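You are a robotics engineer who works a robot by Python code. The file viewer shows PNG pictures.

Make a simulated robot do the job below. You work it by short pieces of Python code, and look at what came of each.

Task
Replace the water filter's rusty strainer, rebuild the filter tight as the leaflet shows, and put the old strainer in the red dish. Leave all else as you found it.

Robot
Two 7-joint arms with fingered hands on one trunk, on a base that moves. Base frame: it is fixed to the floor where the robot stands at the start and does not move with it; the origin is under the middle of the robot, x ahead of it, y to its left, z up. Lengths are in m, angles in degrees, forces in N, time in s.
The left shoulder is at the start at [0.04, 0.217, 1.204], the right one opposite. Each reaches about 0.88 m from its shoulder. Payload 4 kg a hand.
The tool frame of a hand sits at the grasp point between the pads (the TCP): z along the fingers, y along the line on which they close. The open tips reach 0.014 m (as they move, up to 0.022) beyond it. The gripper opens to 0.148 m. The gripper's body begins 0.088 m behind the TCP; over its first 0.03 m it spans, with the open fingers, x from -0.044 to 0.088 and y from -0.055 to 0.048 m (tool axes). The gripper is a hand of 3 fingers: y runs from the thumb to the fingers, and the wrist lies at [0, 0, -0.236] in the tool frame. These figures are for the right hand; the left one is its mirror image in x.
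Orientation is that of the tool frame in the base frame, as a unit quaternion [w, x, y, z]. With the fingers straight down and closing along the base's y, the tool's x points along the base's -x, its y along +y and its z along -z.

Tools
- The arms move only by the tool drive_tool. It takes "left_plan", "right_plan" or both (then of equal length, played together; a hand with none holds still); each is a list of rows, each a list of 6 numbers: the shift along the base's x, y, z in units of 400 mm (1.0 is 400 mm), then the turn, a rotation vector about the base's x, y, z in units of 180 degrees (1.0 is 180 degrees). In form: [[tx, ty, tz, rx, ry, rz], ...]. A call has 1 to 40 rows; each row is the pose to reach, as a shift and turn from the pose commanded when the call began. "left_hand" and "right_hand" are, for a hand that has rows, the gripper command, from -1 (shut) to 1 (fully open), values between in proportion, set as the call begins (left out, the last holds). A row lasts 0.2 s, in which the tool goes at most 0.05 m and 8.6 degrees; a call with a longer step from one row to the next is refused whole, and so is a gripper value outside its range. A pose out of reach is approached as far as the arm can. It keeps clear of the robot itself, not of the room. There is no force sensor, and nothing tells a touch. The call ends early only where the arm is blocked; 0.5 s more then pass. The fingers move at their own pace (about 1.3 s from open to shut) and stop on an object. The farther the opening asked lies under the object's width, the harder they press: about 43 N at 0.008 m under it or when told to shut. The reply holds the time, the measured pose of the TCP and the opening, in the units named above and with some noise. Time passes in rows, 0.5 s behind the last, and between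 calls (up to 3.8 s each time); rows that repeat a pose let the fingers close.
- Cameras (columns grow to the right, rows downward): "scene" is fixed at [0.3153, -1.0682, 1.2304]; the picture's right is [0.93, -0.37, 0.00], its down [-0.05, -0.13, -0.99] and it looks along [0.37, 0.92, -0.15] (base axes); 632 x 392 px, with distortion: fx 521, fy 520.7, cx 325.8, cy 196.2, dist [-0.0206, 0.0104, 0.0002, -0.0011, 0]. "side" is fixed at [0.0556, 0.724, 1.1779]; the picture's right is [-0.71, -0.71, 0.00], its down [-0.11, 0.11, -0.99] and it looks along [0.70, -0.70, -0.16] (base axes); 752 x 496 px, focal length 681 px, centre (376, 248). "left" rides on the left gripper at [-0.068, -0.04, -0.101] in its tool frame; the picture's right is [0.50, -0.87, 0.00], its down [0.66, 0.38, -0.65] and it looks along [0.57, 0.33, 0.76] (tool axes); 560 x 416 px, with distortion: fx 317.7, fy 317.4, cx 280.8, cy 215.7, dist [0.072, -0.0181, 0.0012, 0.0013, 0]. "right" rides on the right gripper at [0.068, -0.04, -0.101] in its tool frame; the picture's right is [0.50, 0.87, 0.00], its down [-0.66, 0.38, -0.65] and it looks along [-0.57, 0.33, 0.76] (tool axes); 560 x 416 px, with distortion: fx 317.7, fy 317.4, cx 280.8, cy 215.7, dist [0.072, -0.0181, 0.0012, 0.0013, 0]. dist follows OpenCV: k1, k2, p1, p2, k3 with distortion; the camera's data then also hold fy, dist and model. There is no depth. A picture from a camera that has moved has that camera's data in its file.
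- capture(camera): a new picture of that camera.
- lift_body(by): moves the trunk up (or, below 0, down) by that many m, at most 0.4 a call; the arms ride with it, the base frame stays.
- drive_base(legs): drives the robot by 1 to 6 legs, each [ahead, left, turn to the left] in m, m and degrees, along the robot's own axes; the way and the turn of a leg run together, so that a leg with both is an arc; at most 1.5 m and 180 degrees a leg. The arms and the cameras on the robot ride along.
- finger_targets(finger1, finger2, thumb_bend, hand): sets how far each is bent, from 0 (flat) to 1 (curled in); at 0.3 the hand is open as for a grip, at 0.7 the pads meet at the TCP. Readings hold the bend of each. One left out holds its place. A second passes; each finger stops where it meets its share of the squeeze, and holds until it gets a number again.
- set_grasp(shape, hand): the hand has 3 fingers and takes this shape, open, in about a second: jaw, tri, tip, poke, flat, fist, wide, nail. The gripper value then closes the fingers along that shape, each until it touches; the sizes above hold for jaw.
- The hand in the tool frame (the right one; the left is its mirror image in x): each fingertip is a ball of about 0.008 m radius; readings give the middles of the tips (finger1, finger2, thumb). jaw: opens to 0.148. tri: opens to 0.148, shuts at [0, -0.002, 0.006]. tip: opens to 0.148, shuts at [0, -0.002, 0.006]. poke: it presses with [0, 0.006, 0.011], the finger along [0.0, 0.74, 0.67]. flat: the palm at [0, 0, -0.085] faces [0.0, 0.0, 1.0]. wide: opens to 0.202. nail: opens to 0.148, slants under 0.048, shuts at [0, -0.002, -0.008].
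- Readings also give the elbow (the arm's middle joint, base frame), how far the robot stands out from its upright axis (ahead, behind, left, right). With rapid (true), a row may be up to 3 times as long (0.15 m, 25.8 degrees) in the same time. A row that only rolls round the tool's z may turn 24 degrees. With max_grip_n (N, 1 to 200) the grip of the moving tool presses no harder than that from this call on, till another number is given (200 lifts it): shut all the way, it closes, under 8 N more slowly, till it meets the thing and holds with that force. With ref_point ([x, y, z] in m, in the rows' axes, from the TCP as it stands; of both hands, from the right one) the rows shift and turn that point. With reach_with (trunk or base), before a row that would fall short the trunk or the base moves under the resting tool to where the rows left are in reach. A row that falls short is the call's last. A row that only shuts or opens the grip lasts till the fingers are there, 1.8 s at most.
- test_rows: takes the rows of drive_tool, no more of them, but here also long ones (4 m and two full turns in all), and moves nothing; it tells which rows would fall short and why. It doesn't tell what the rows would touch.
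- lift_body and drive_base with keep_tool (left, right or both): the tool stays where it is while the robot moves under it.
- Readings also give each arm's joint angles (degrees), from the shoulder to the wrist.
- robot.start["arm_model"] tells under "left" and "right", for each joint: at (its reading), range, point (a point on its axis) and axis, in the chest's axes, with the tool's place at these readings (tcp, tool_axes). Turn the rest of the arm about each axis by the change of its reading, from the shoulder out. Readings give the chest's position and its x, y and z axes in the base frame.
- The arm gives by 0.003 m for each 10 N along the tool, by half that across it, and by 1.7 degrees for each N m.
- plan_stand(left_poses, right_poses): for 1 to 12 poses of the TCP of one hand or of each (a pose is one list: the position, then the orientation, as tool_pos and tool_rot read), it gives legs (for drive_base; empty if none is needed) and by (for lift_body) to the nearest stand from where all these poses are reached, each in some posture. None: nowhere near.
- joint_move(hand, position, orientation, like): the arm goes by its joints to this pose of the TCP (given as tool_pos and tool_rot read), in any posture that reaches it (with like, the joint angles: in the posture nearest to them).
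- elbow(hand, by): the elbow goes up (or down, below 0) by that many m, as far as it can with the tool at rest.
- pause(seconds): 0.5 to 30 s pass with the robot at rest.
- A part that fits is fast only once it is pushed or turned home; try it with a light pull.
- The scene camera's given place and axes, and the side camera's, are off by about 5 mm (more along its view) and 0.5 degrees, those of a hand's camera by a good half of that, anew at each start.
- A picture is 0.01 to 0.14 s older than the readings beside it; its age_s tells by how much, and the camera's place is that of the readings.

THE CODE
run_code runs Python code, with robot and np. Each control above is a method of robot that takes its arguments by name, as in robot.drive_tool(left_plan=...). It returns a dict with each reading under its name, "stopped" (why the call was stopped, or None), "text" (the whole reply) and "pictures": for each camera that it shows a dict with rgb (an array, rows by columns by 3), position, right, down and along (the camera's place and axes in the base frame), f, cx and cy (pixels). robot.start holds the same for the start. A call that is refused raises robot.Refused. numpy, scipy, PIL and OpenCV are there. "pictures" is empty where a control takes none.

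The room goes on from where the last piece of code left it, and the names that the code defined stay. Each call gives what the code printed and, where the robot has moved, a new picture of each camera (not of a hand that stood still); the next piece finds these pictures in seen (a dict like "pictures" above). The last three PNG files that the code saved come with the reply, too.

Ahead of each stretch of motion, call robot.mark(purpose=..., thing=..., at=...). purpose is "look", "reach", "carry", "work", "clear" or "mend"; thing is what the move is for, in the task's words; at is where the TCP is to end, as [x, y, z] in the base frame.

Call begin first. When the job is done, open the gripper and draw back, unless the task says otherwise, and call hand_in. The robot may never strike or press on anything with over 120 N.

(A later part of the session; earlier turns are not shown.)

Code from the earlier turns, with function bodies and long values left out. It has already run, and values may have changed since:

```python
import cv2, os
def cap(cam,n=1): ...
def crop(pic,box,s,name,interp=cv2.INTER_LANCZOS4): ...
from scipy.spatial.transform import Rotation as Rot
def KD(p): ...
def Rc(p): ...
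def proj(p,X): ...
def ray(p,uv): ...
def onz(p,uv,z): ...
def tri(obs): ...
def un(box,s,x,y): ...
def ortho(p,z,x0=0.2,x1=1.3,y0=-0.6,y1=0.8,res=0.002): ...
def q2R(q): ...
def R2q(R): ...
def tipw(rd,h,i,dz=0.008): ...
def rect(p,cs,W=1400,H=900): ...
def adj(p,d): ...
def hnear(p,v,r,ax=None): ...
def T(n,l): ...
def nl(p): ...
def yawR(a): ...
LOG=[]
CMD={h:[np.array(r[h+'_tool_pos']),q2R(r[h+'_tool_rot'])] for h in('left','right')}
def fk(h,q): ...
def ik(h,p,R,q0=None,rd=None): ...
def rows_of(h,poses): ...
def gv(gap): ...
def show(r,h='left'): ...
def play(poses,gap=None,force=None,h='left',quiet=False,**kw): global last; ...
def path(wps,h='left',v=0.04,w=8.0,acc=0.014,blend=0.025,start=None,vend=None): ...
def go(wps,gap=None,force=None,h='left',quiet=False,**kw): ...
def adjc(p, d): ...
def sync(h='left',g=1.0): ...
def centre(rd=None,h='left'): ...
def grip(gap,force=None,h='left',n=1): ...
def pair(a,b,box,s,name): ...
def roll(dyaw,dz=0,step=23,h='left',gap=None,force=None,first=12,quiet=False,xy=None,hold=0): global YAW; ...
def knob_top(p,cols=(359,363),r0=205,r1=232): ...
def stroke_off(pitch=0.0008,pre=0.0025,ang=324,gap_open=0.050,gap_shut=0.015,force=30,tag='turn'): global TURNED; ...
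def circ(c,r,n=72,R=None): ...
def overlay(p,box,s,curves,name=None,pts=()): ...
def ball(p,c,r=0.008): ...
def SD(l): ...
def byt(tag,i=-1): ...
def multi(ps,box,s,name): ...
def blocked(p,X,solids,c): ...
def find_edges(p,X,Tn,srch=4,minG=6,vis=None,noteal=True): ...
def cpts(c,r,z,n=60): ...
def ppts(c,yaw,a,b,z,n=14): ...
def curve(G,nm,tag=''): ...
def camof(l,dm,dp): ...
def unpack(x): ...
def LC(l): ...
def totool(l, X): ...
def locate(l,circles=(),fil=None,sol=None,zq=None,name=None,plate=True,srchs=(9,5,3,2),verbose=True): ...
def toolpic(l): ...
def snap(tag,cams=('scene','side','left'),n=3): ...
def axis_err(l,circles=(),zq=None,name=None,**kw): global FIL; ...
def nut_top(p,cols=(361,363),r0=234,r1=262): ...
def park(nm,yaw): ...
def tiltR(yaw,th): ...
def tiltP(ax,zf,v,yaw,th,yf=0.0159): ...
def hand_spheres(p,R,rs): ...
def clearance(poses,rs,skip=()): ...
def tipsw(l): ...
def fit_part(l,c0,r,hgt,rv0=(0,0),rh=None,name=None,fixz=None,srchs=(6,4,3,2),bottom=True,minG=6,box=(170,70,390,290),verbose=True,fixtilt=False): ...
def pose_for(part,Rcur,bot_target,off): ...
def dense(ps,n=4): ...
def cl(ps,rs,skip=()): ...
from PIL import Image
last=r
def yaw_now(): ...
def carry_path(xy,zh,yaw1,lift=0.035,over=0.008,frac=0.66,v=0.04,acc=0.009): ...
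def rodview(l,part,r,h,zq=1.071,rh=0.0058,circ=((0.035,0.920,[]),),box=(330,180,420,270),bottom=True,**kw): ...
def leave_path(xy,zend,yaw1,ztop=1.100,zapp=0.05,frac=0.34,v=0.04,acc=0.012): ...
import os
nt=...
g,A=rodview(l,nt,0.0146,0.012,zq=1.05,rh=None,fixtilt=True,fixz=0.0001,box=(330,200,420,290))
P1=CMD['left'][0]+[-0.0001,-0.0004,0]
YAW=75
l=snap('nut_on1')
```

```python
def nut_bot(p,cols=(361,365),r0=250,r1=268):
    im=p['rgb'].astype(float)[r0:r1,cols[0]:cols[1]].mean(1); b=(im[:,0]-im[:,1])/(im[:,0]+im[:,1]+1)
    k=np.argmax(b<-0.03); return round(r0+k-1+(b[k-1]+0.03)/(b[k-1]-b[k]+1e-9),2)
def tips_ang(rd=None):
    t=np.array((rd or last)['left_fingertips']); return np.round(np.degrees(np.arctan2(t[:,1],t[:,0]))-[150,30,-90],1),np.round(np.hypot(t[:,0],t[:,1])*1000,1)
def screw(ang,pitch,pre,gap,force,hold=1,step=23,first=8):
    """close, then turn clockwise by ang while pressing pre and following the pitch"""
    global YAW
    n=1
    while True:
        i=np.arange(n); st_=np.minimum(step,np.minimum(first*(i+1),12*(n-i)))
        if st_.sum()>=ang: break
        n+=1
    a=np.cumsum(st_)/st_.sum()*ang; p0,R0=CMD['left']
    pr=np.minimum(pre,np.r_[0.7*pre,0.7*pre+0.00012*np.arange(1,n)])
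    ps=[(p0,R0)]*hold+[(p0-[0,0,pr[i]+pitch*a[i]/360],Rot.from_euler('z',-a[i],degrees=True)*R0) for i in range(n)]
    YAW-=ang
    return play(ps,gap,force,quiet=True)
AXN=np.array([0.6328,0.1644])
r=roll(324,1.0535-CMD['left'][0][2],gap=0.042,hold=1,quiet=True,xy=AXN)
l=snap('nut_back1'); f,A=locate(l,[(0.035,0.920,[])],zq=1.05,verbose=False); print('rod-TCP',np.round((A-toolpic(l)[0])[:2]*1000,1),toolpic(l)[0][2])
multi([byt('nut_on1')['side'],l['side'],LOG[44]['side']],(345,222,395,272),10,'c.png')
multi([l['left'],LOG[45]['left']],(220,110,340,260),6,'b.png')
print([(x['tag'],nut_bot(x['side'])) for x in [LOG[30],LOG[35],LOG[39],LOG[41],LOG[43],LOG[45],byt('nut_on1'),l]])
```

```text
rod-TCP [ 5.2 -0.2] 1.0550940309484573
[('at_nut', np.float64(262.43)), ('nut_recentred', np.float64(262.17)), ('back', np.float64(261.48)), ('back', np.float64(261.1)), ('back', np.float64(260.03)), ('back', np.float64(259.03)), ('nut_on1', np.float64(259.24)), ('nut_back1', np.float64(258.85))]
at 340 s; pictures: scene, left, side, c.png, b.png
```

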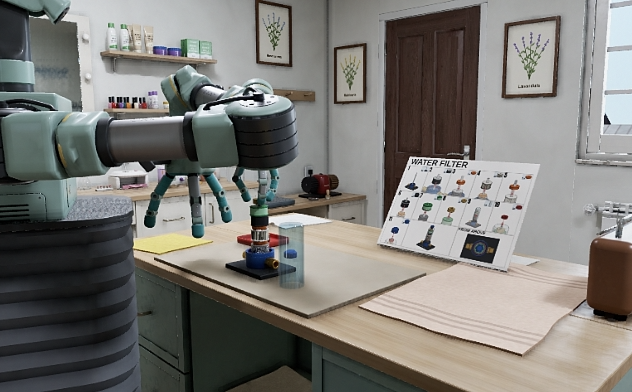

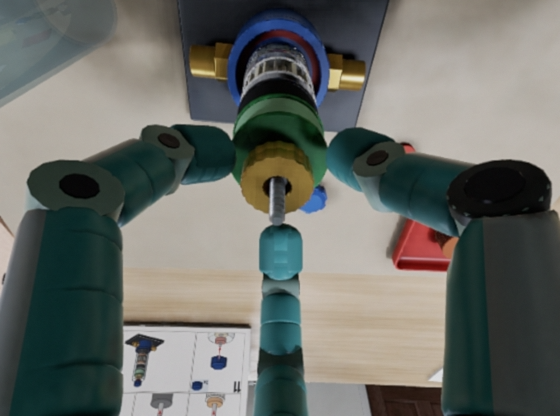

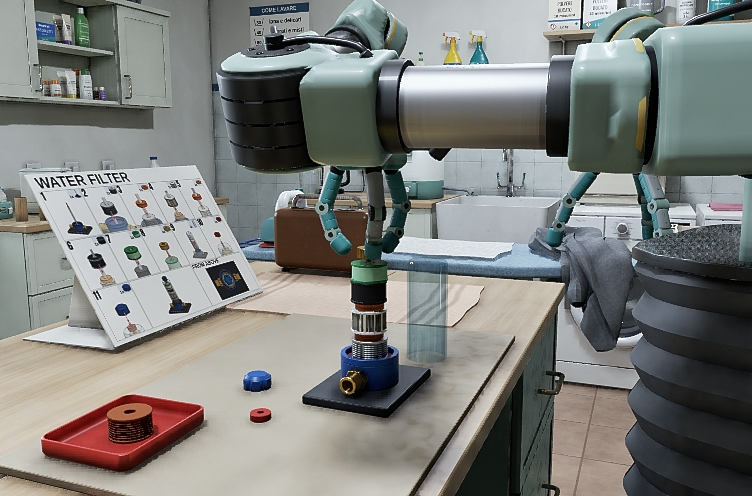

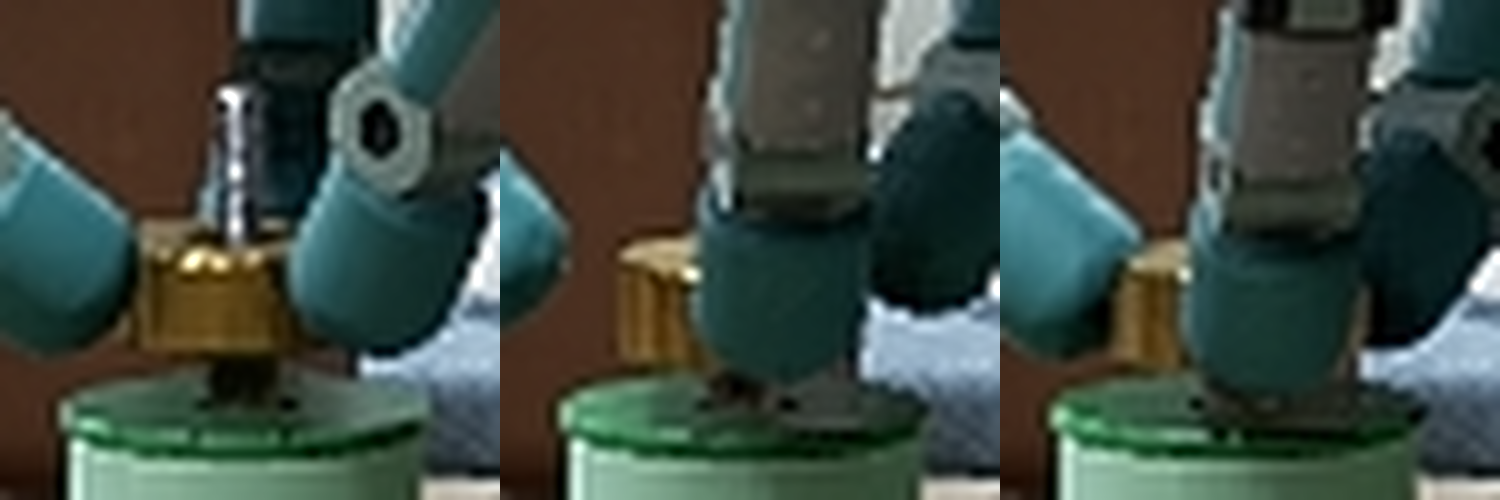

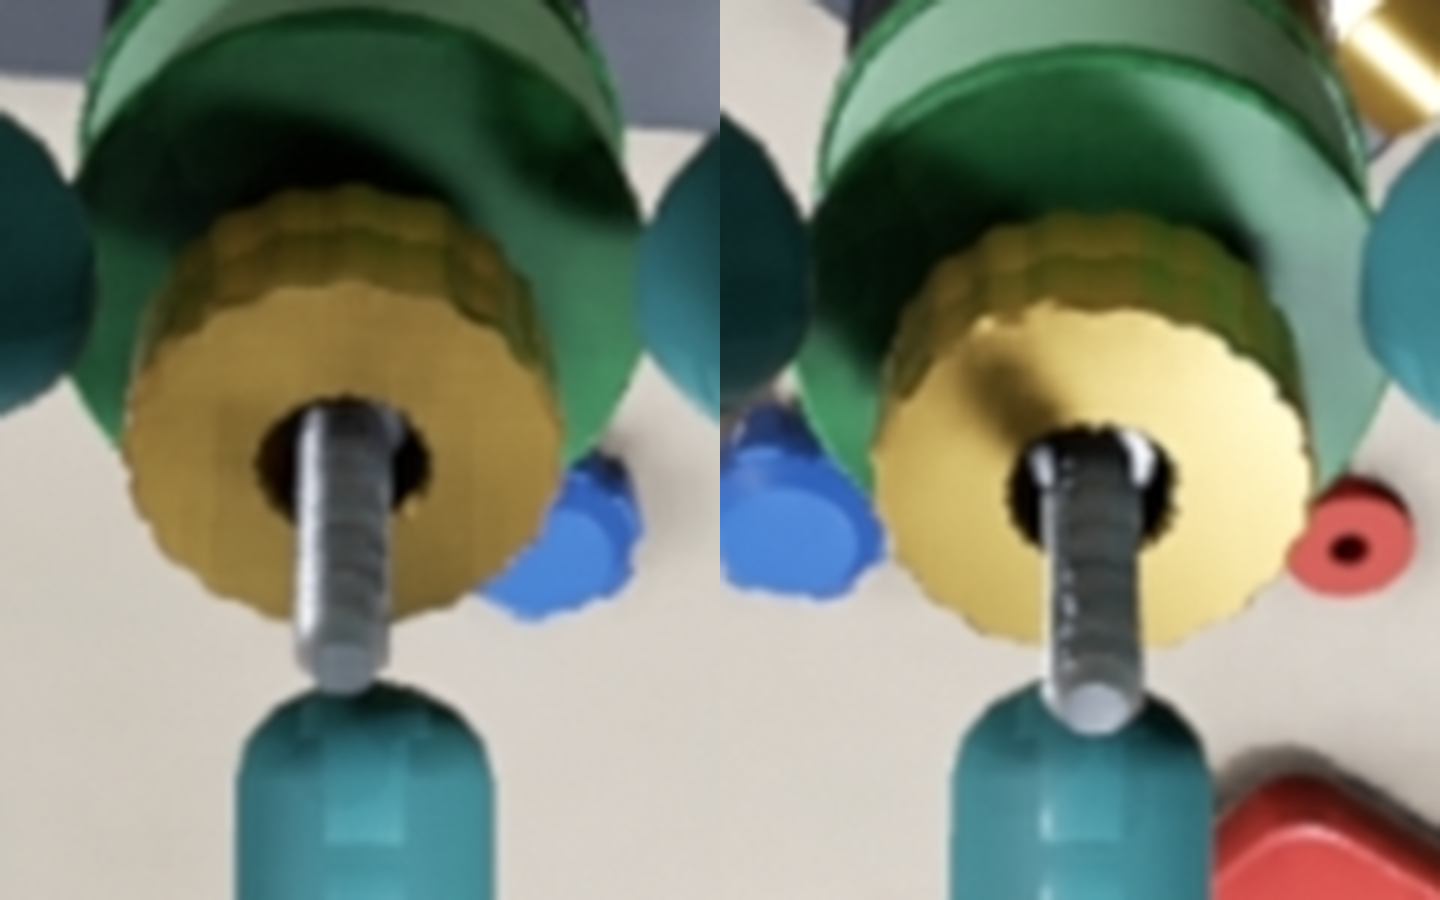

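```python
AXN=np.array([0.6331,0.1640])
play([(np.r_[AXN,1.0528],CMD['left'][1])],quiet=True)
r=screw(324,0.0015,0.0012,0.014,16); show(r); centre(); ON=324
l=snap('nut_on2'); print(toolpic(l)[0]-CMD['left'][0],nut_top(l['side']),nut_bot(l['side']),tips_ang())
multi([byt('nut_on1')['side'],l['side'],LOG[45]['side']],(345,222,395,272),10,'c.png')
multi([byt('nut_on1')['left'],l['left']],(220,110,340,260),6,'b.png')
```

```text
t 345.0 stop None pos [0.6331 0.1635 1.0515] err mm [ 0.  -0.5  1.3] rot err [ 0.2 -0.2 -0.1] gap 0.0283 bend [0.65, 0.64, 0.62]
  q [111.8, 33.2, -107.4, 98.4, -103.5, 99.2, -147.0] tips [[-0.016, 0.01, 0.004], [0.0172, 0.0096, 0.0047], [0.0002, -0.0194, 0.0051]]
  centre tool mm [ 0.5 -0.1  4.6] R mm 11.3 world [0.633  0.164  1.0469]
[ 0.0019 -0.0023  0.0013] 248.0 259.93 (array([-2. , -0.8,  0.6]), array([18.9, 19.7, 19.4]))
at 345 s; pictures: scene, left, side, c.png, b.png
```

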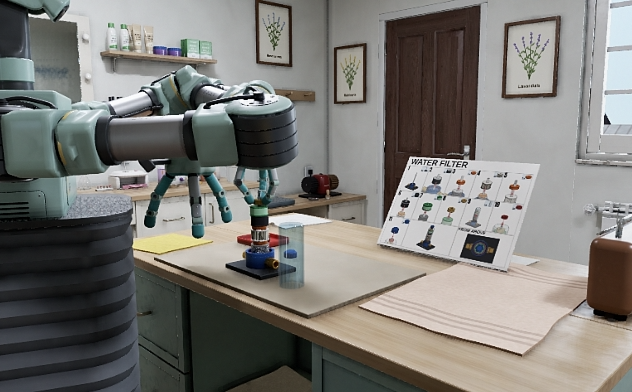

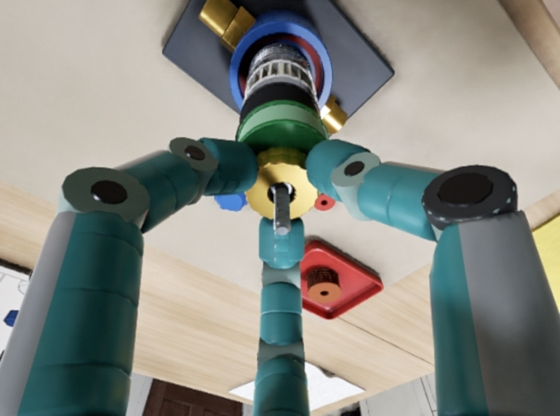

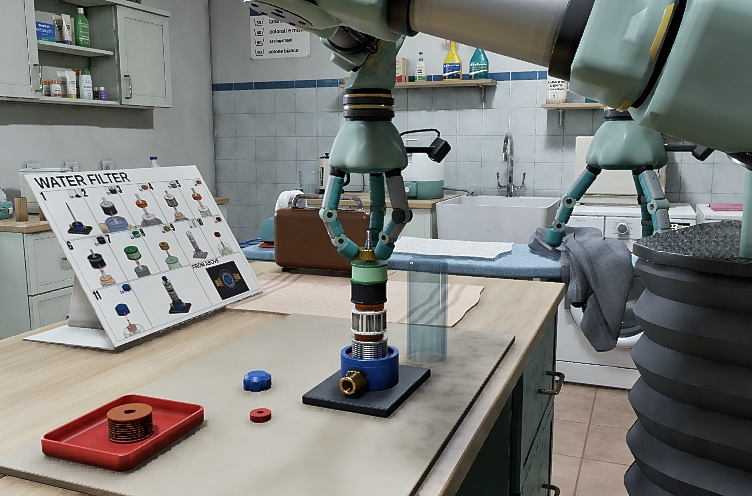

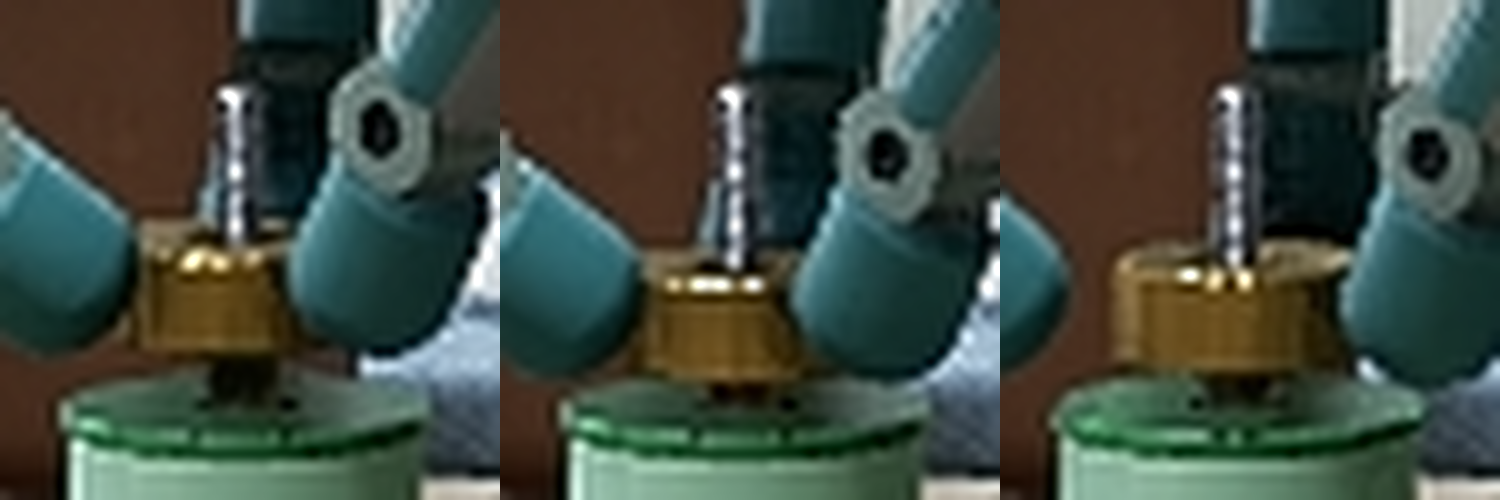

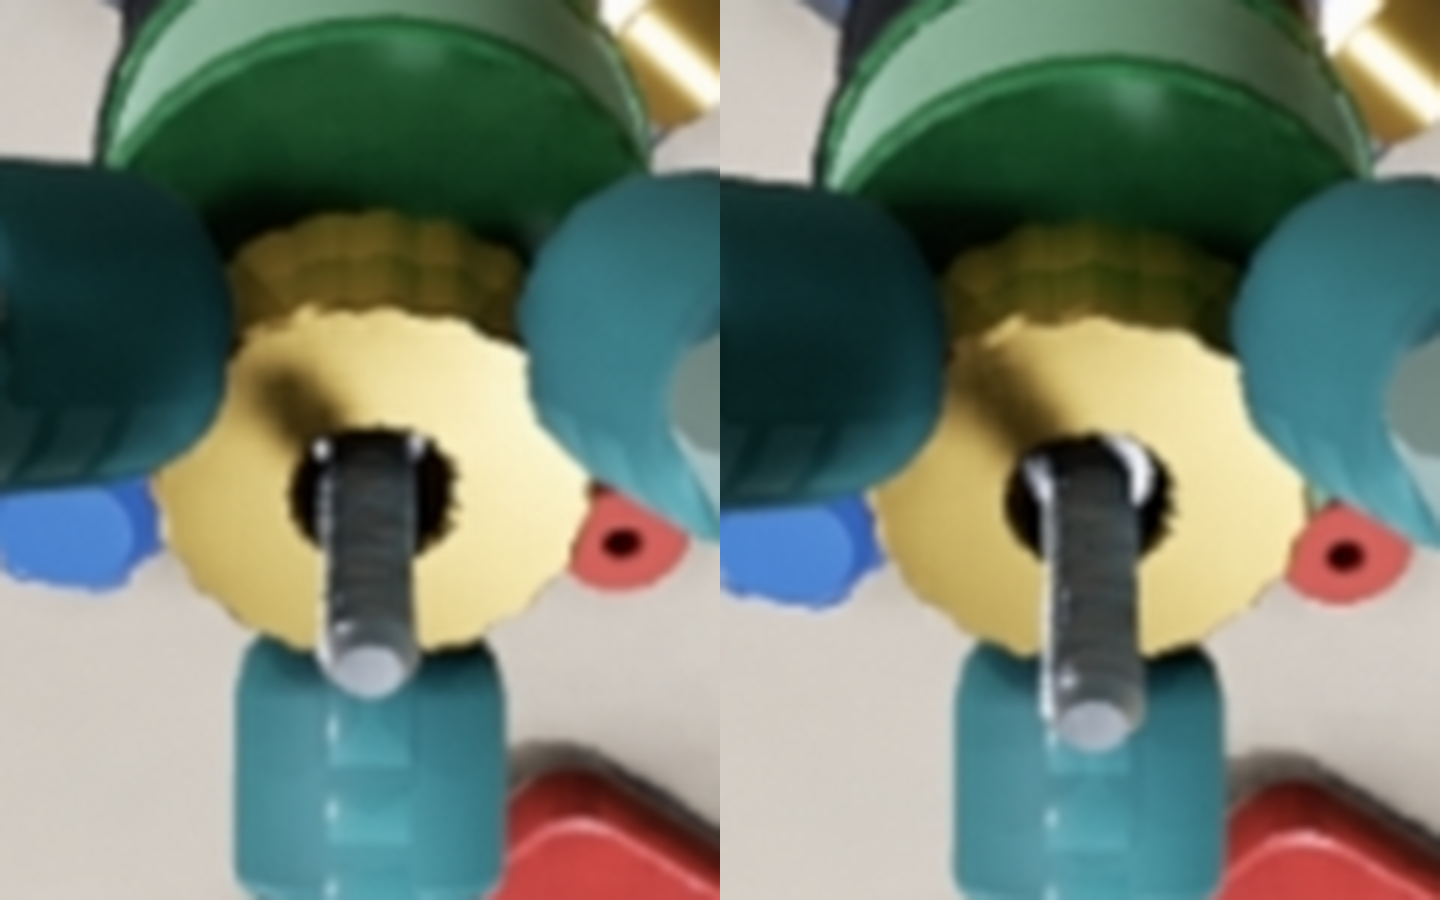

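```python
prev=nut_top(l['side'])
for k_ in range(3):
    zr=1.0520-0.00135*k_
    roll(324,zr-CMD['left'][0][2],gap=0.042,hold=1,quiet=True); snap('nut_back')
    r=screw(324,0.0015,0.0002,0.014,16); ON+=324
    l=snap('nut_on'); b=nut_top(l['side']); an,rr=tips_ang()
    print(ON,r['stopped'],'top',b,'bot',nut_bot(l['side']),'lag',an,rr,'tool-CMD',np.round((toolpic(l)[0]-CMD['left'][0])*1000,1))
    if r['stopped'] or b-prev<0.5 or np.abs(an).max()>7: break
    prev=b
ls=[x for x in LOG if x['tag'] in('nut_on2','nut_on')]
multi([x['side'] for x in ls]+[LOG[36]['side']],(350,225,390,275),8,'c.png')
multi([x['left'] for x in ls[-2:]]+[LOG[36]['left']],(230,120,330,260),5,'b.png')
```

```text
648 None top 249.37 bot 261.04 lag [2.9 0.1 0.3] [19.8 19.8 21. ] tool-CMD [ 1.7 -0.6  0.4]
972 None top 250.43 bot 261.36 lag [-1.1 -0.7  0. ] [17.6 19.  20.7] tool-CMD [ 0.1 -1.1 -0.7]
1296 None top 251.86 bot 262.15 lag [2.8 0.9 2.8] [20.1 17.9 20.4] tool-CMD [ 1.  -0.1  0.5]
at 373 s; pictures: scene, left, side, c.png, b.png
```

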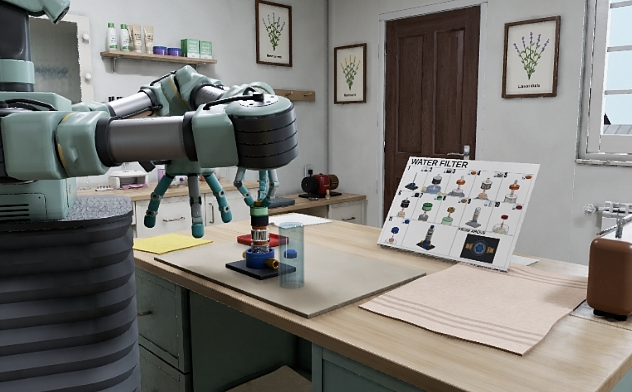

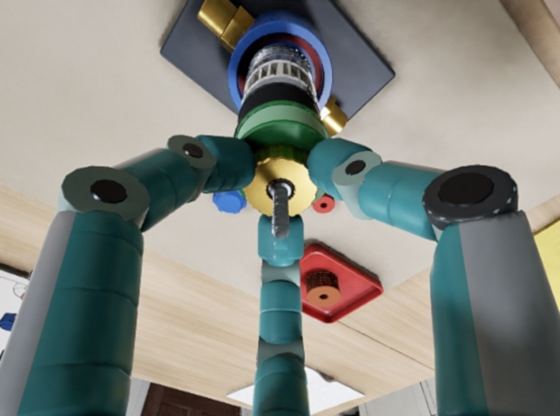

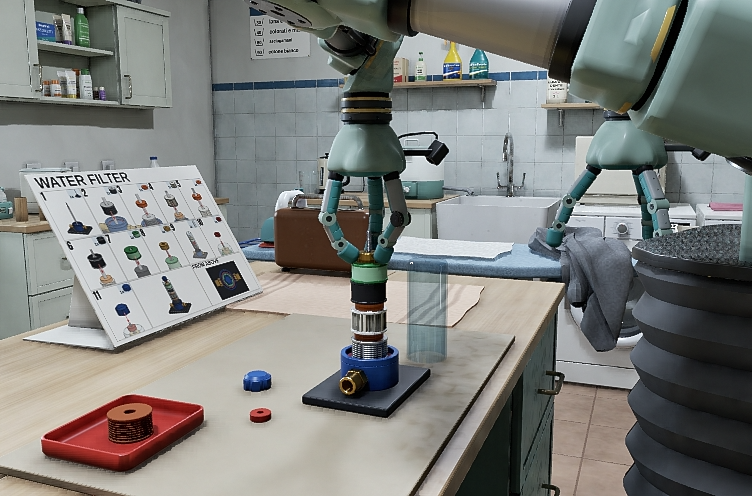

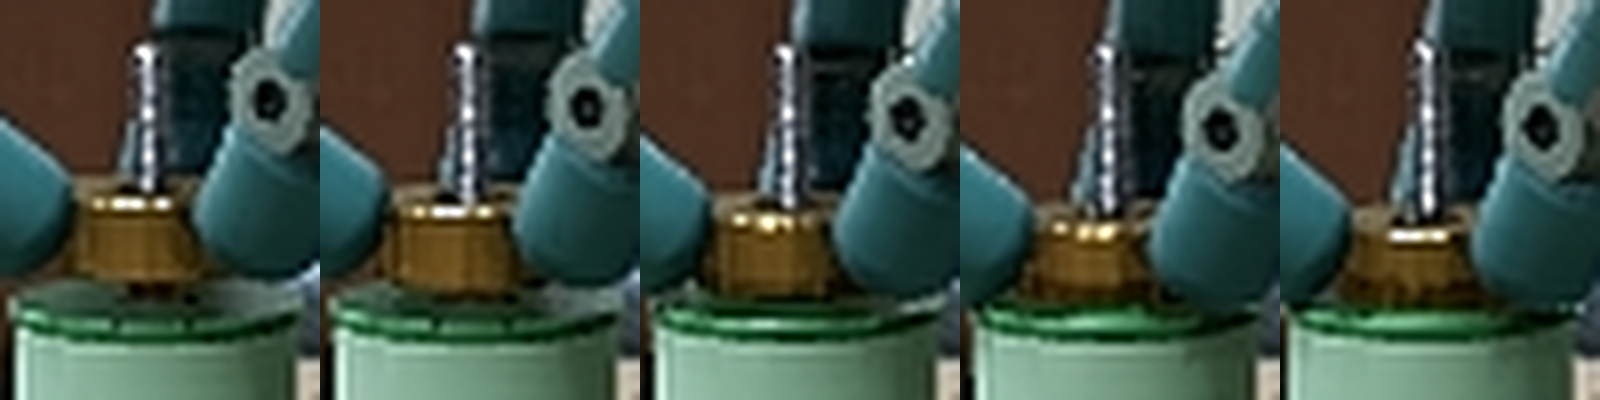

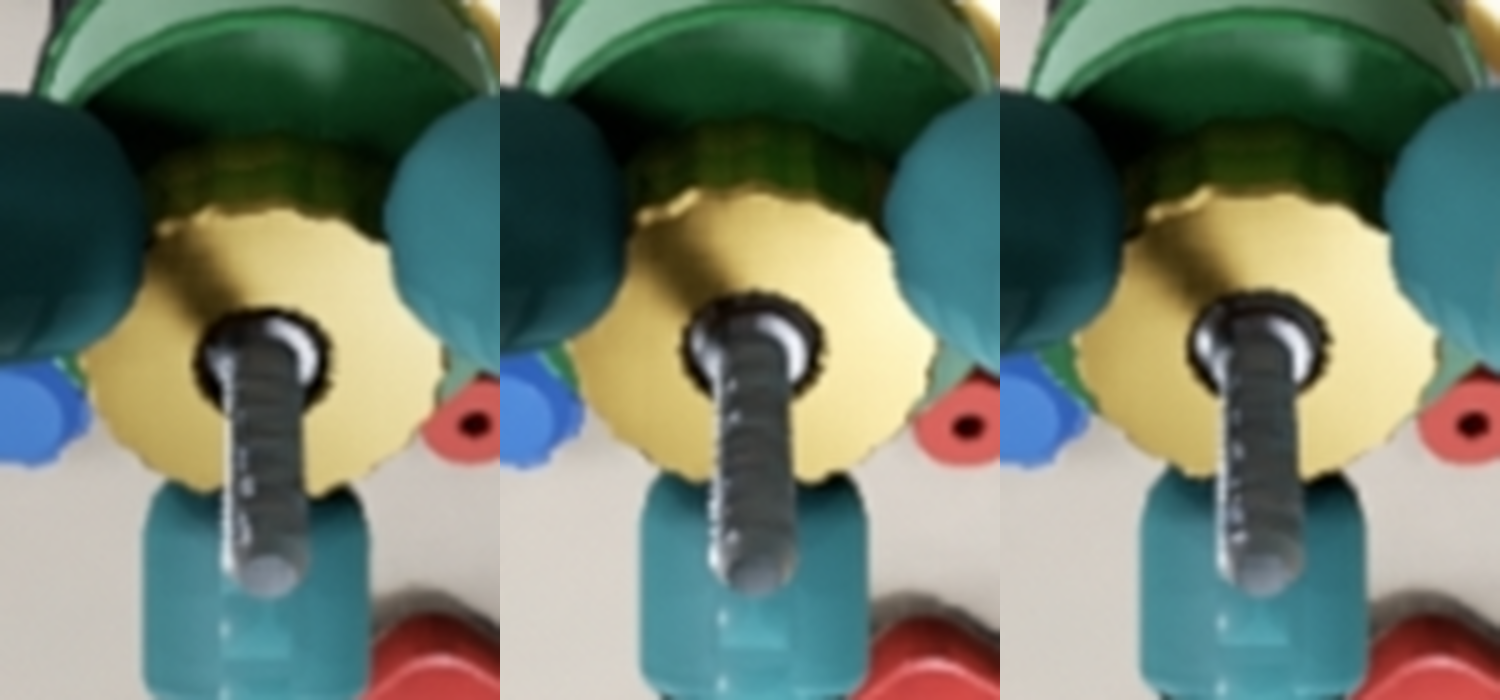

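```python
roll(324,1.0478-CMD['left'][0][2],gap=0.042,hold=1,quiet=True); snap('nut_back')
r=screw(110,0.0015,0.0,0.014,16); ON+=110
def rep(tag):
    l=snap(tag); an,rr=tips_ang(); f,A=locate(l,[(0.035,0.920,[])],zq=1.05,verbose=False)
    print(tag,'ON',ON,'yaw',YAW,last['stopped'],'lag',an,rr,'gap',last['left_finger_gap'],'rot err',np.round(np.degrees((q2R(last['left_tool_rot'])*CMD['left'][1].inv()).as_rotvec()),1),'tool-CMD',np.round((toolpic(l)[0]-CMD['left'][0])*1000,1),'plate',round(np.degrees(f[2]),1),'rod-TCP',np.round((A-toolpic(l)[0])[:2]*1000,1))
    return l,an
l,an=rep('nut_t'); n=0
while abs(an[:2].mean())<3.5 and n<5:
    r=screw(28,0.0015,0.0,None,None,hold=0); ON+=28; n+=1
    l,an=rep('nut_t')
ls=[x for x in LOG if x['tag']=='nut_t']
multi([x['left'] for x in ls[-4:]],(235,125,325,245),4,'b.png'); multi([x['side'] for x in ls[-4:]],(350,225,390,275),8,'c.png')
```

```text
nut_t ON 1406 yaw 126 None lag [-1.9  0.8  2.6] [20.3 19.9 20.1] gap 0.0297 rot err [-0.2  0.4 -0. ] tool-CMD [ 2.6 -1.9  0.2] plate 21.2 rod-TCP [-0.8  0.4]
nut_t ON 1434 yaw 98 None lag [-0.9  0.8  2.6] [19.7 19.9 20.1] gap 0.03 rot err [-0.2  0.2  0. ] tool-CMD [ 1.  -2.3 -1.6] plate 21.0 rod-TCP [-0.4  0.8]
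nut_t ON 1462 yaw 70 None lag [-0.9 -0.8 -0.6] [20.  19.7 20.5] gap 0.0299 rot err [ 0.2  0.1 -0. ] tool-CMD [ 0.7 -2.  -0.6] plate 21.5 rod-TCP [0.8 0.2]
nut_t ON 1490 yaw 42 None lag [-4.4 -7.7 -0.6] [19.1 19.8 20.2] gap 0.0296 rot err [0.2 0.3 0.2] tool-CMD [ 0.9 -2.4 -0.6] plate 21.5 rod-TCP [0.5 0. ]
at 384 s; pictures: scene, left, side, b.png, c.png
```

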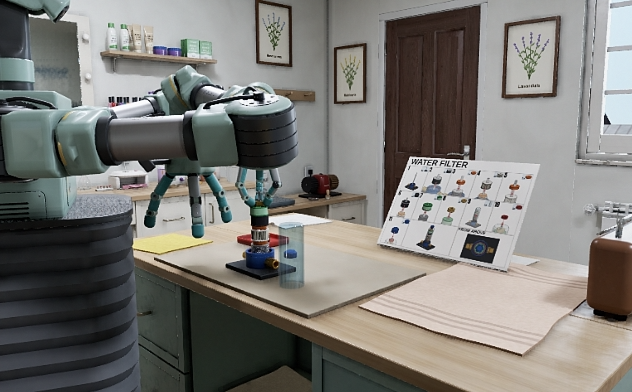

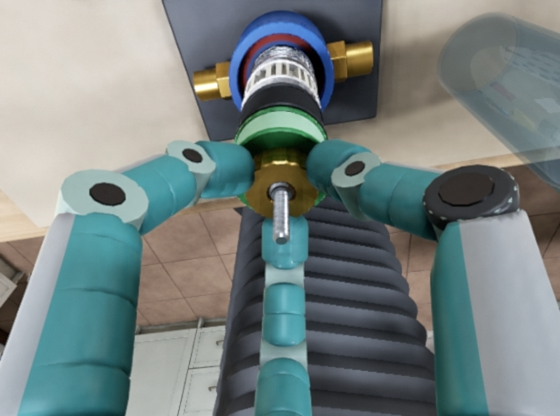

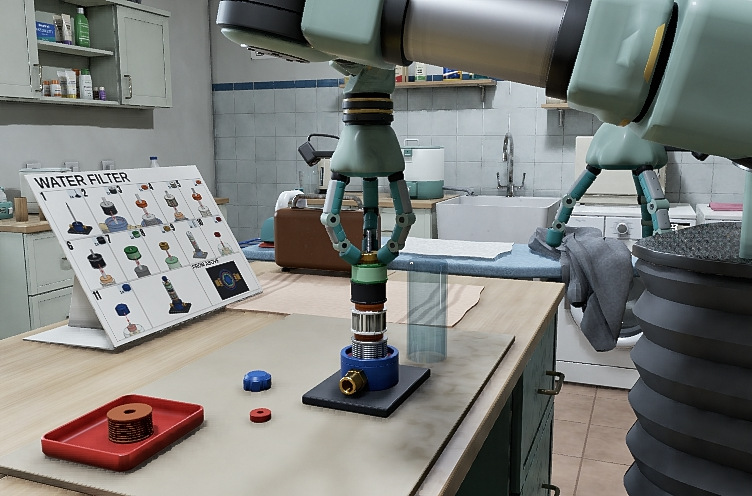

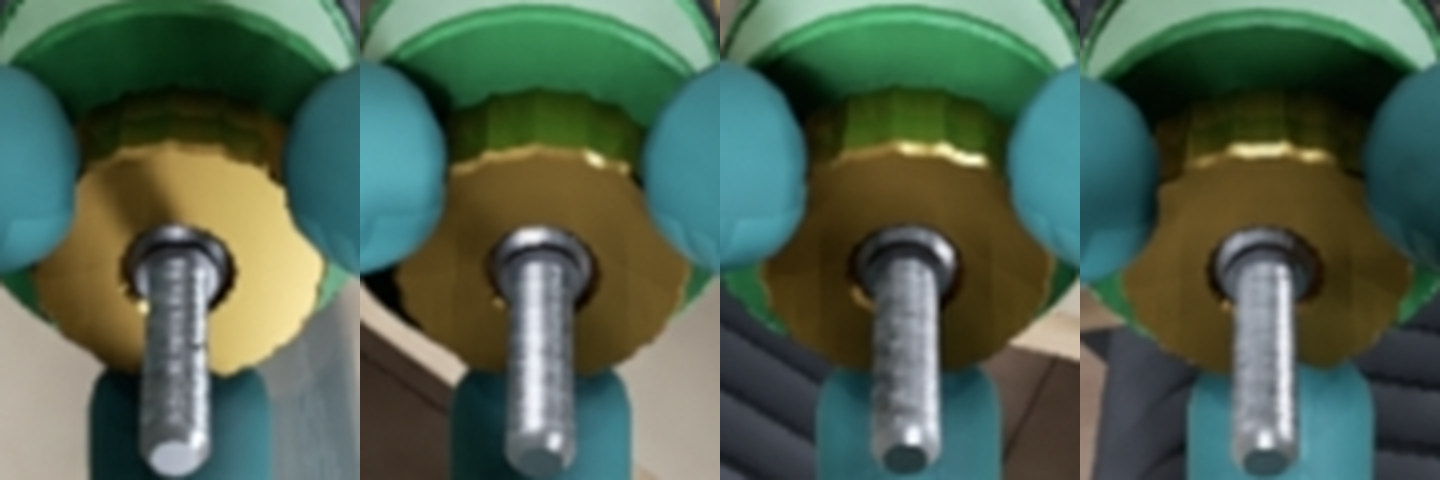

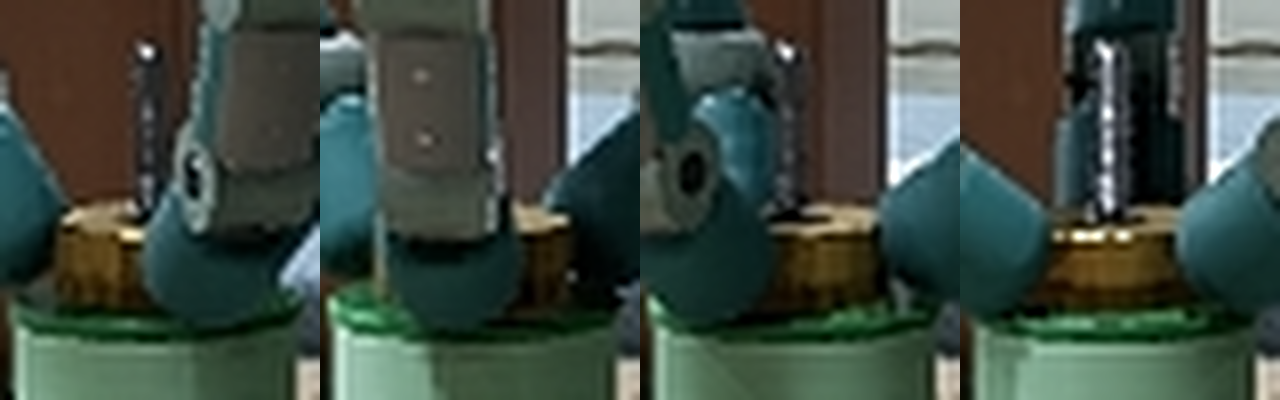

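```python
robot.mark(purpose='work',thing='brass nut: tighten it',at=[float(a) for a in CMD['left'][0]])
r=screw(14,0.0,0.0,0.012,32,hold=2,first=5); ON+=14
l,an=rep('nut_t')
def unwrap(l,r,z0,z1,name=None,span=70):
    p=LC(l); f,A=locate(l,[(0.035,0.920,[])],zq=z1,verbose=False); pt,Rt=toolpic(l)
    d=p['position'][:2]-A[:2]; a0=np.degrees(np.arctan2(d[1],d[0]))
    an_=np.radians(a0+np.arange(-span,span,0.25)); zz=np.linspace(z0,z1,60)
    X=np.array([[A[0]+r*np.cos(a),A[1]+r*np.sin(a),z] for z in zz for a in an_]); uv=proj(p,X).reshape(len(zz),len(an_),2).astype(np.float32)
    return cv2.remap(p['rgb'],uv[...,0],uv[...,1],cv2.INTER_CUBIC),a0
ls=[x for x in LOG if x['tag']=='nut_t']
multi([x['left'] for x in ls[-3:]],(235,125,325,245),5,'b.png'); multi([x['side'] for x in ls[-3:]],(345,225,395,275),10,'c.png')
```

```text
nut_t ON 1504 yaw 28 None lag [-5.4 -8.3 -0.3] [19.  18.1 18.8] gap 0.0298 rot err [0.2 0.3 0.2] tool-CMD [ 0.9 -2.1 -0.8] plate 21.8 rod-TCP [0.7 0.3]
at 386 s; pictures: scene, left, side, b.png, c.png
```

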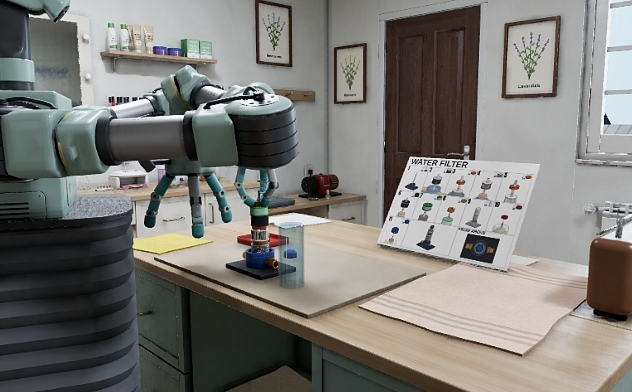

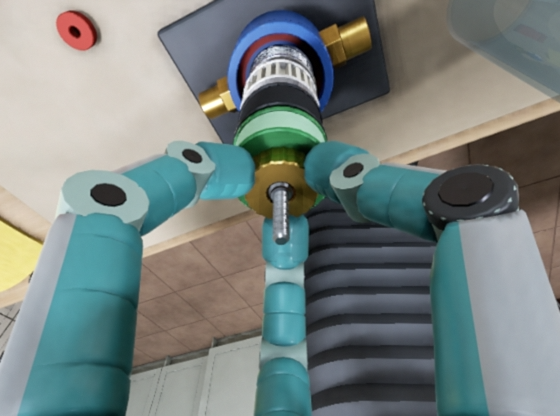

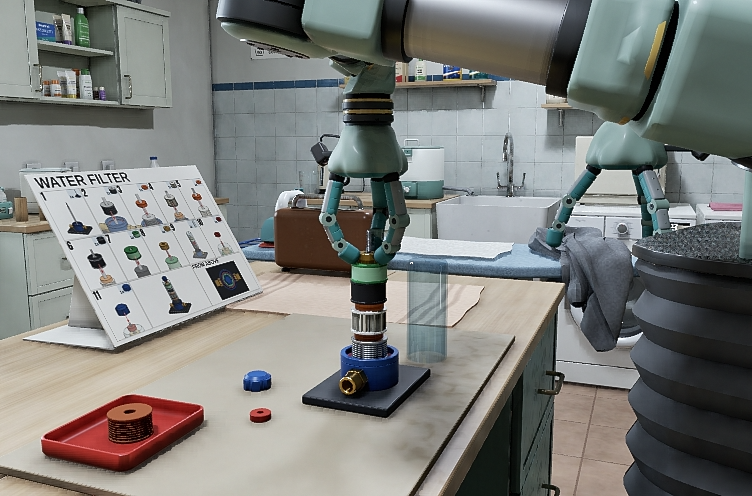

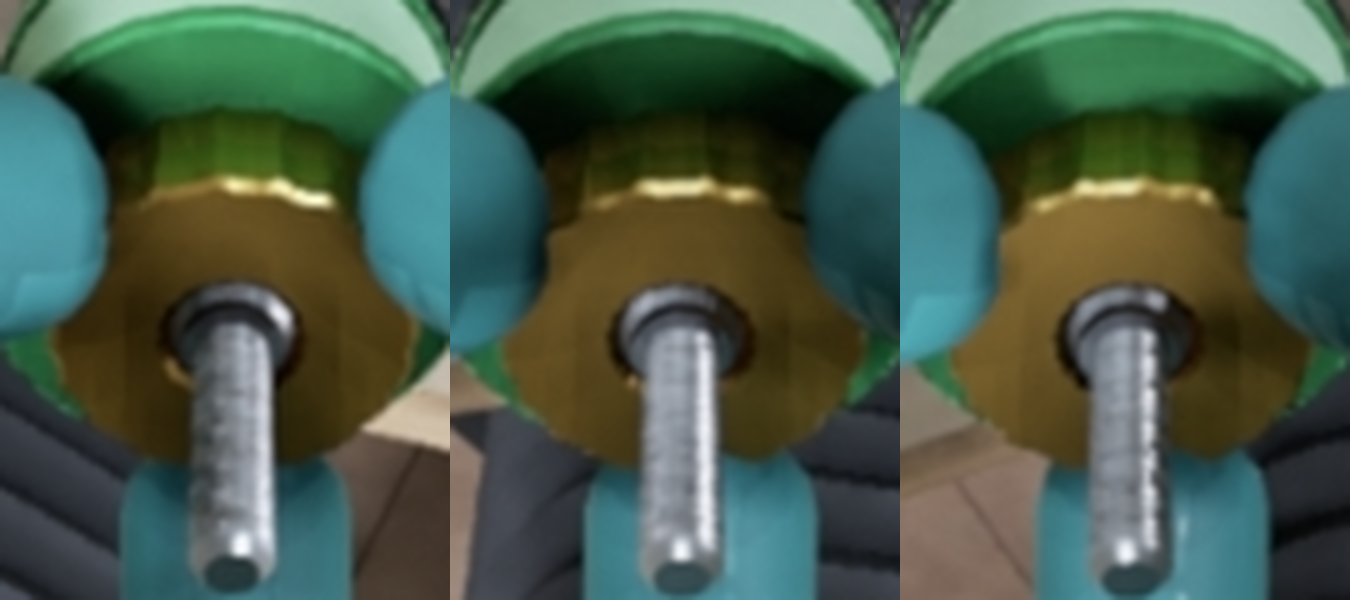

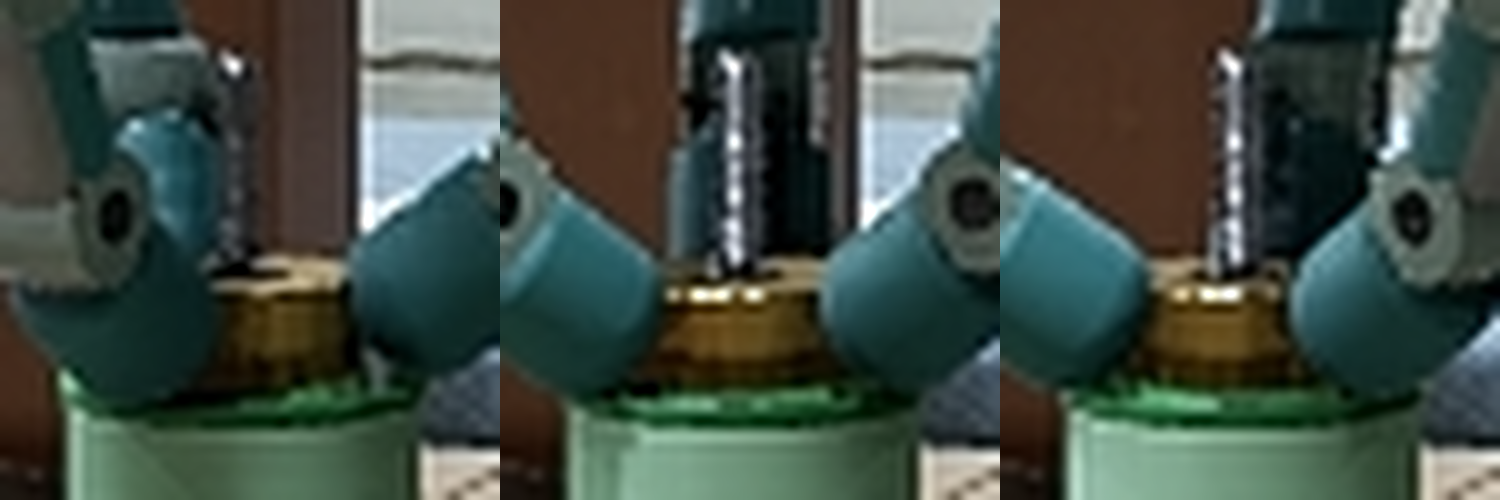

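```python
for n in range(3):
    r=screw(15,0.0,0.0,0.012 if n==0 else None,38 if n==0 else None,hold=1 if n==0 else 0,first=6); ON+=15
    l,an=rep('nut_t')
    if abs(an[:2].mean())>11 or abs(an[0]-an[1])>9: break
ls=[x for x in LOG if x['tag']=='nut_t']
multi([x['left'] for x in ls[-4:]],(235,125,325,245),4,'b.png'); multi([x['side'] for x in ls[-4:]],(350,225,390,275),9,'c.png')
im=[unwrap(x,0.0143,1.0445,1.030)[0] for x in ls[-6:]]
Image.fromarray(cv2.resize(np.vstack(im),None,fx=2,fy=2)).save('a.png')
```

```text
nut_t ON 1519 yaw 13 None lag [-7.2 -5.6 -0.3] [19.2 18.7 18.8] gap 0.0301 rot err [-0.1  0.1  0.4] tool-CMD [-0.  -0.4 -2.5] plate 22.2 rod-TCP [ 0.9 -0.3]
nut_t ON 1534 yaw -2 None lag [-12.4 -10.5  -0.3] [18.8 18.2 18.8] gap 0.0299 rot err [ 0.2 -0.   0.9] tool-CMD [-0.2 -2.1 -0.3] plate 22.1 rod-TCP [ 0.8 -0.5]
at 388 s; pictures: scene, left, side, b.png, c.png, a.png
```

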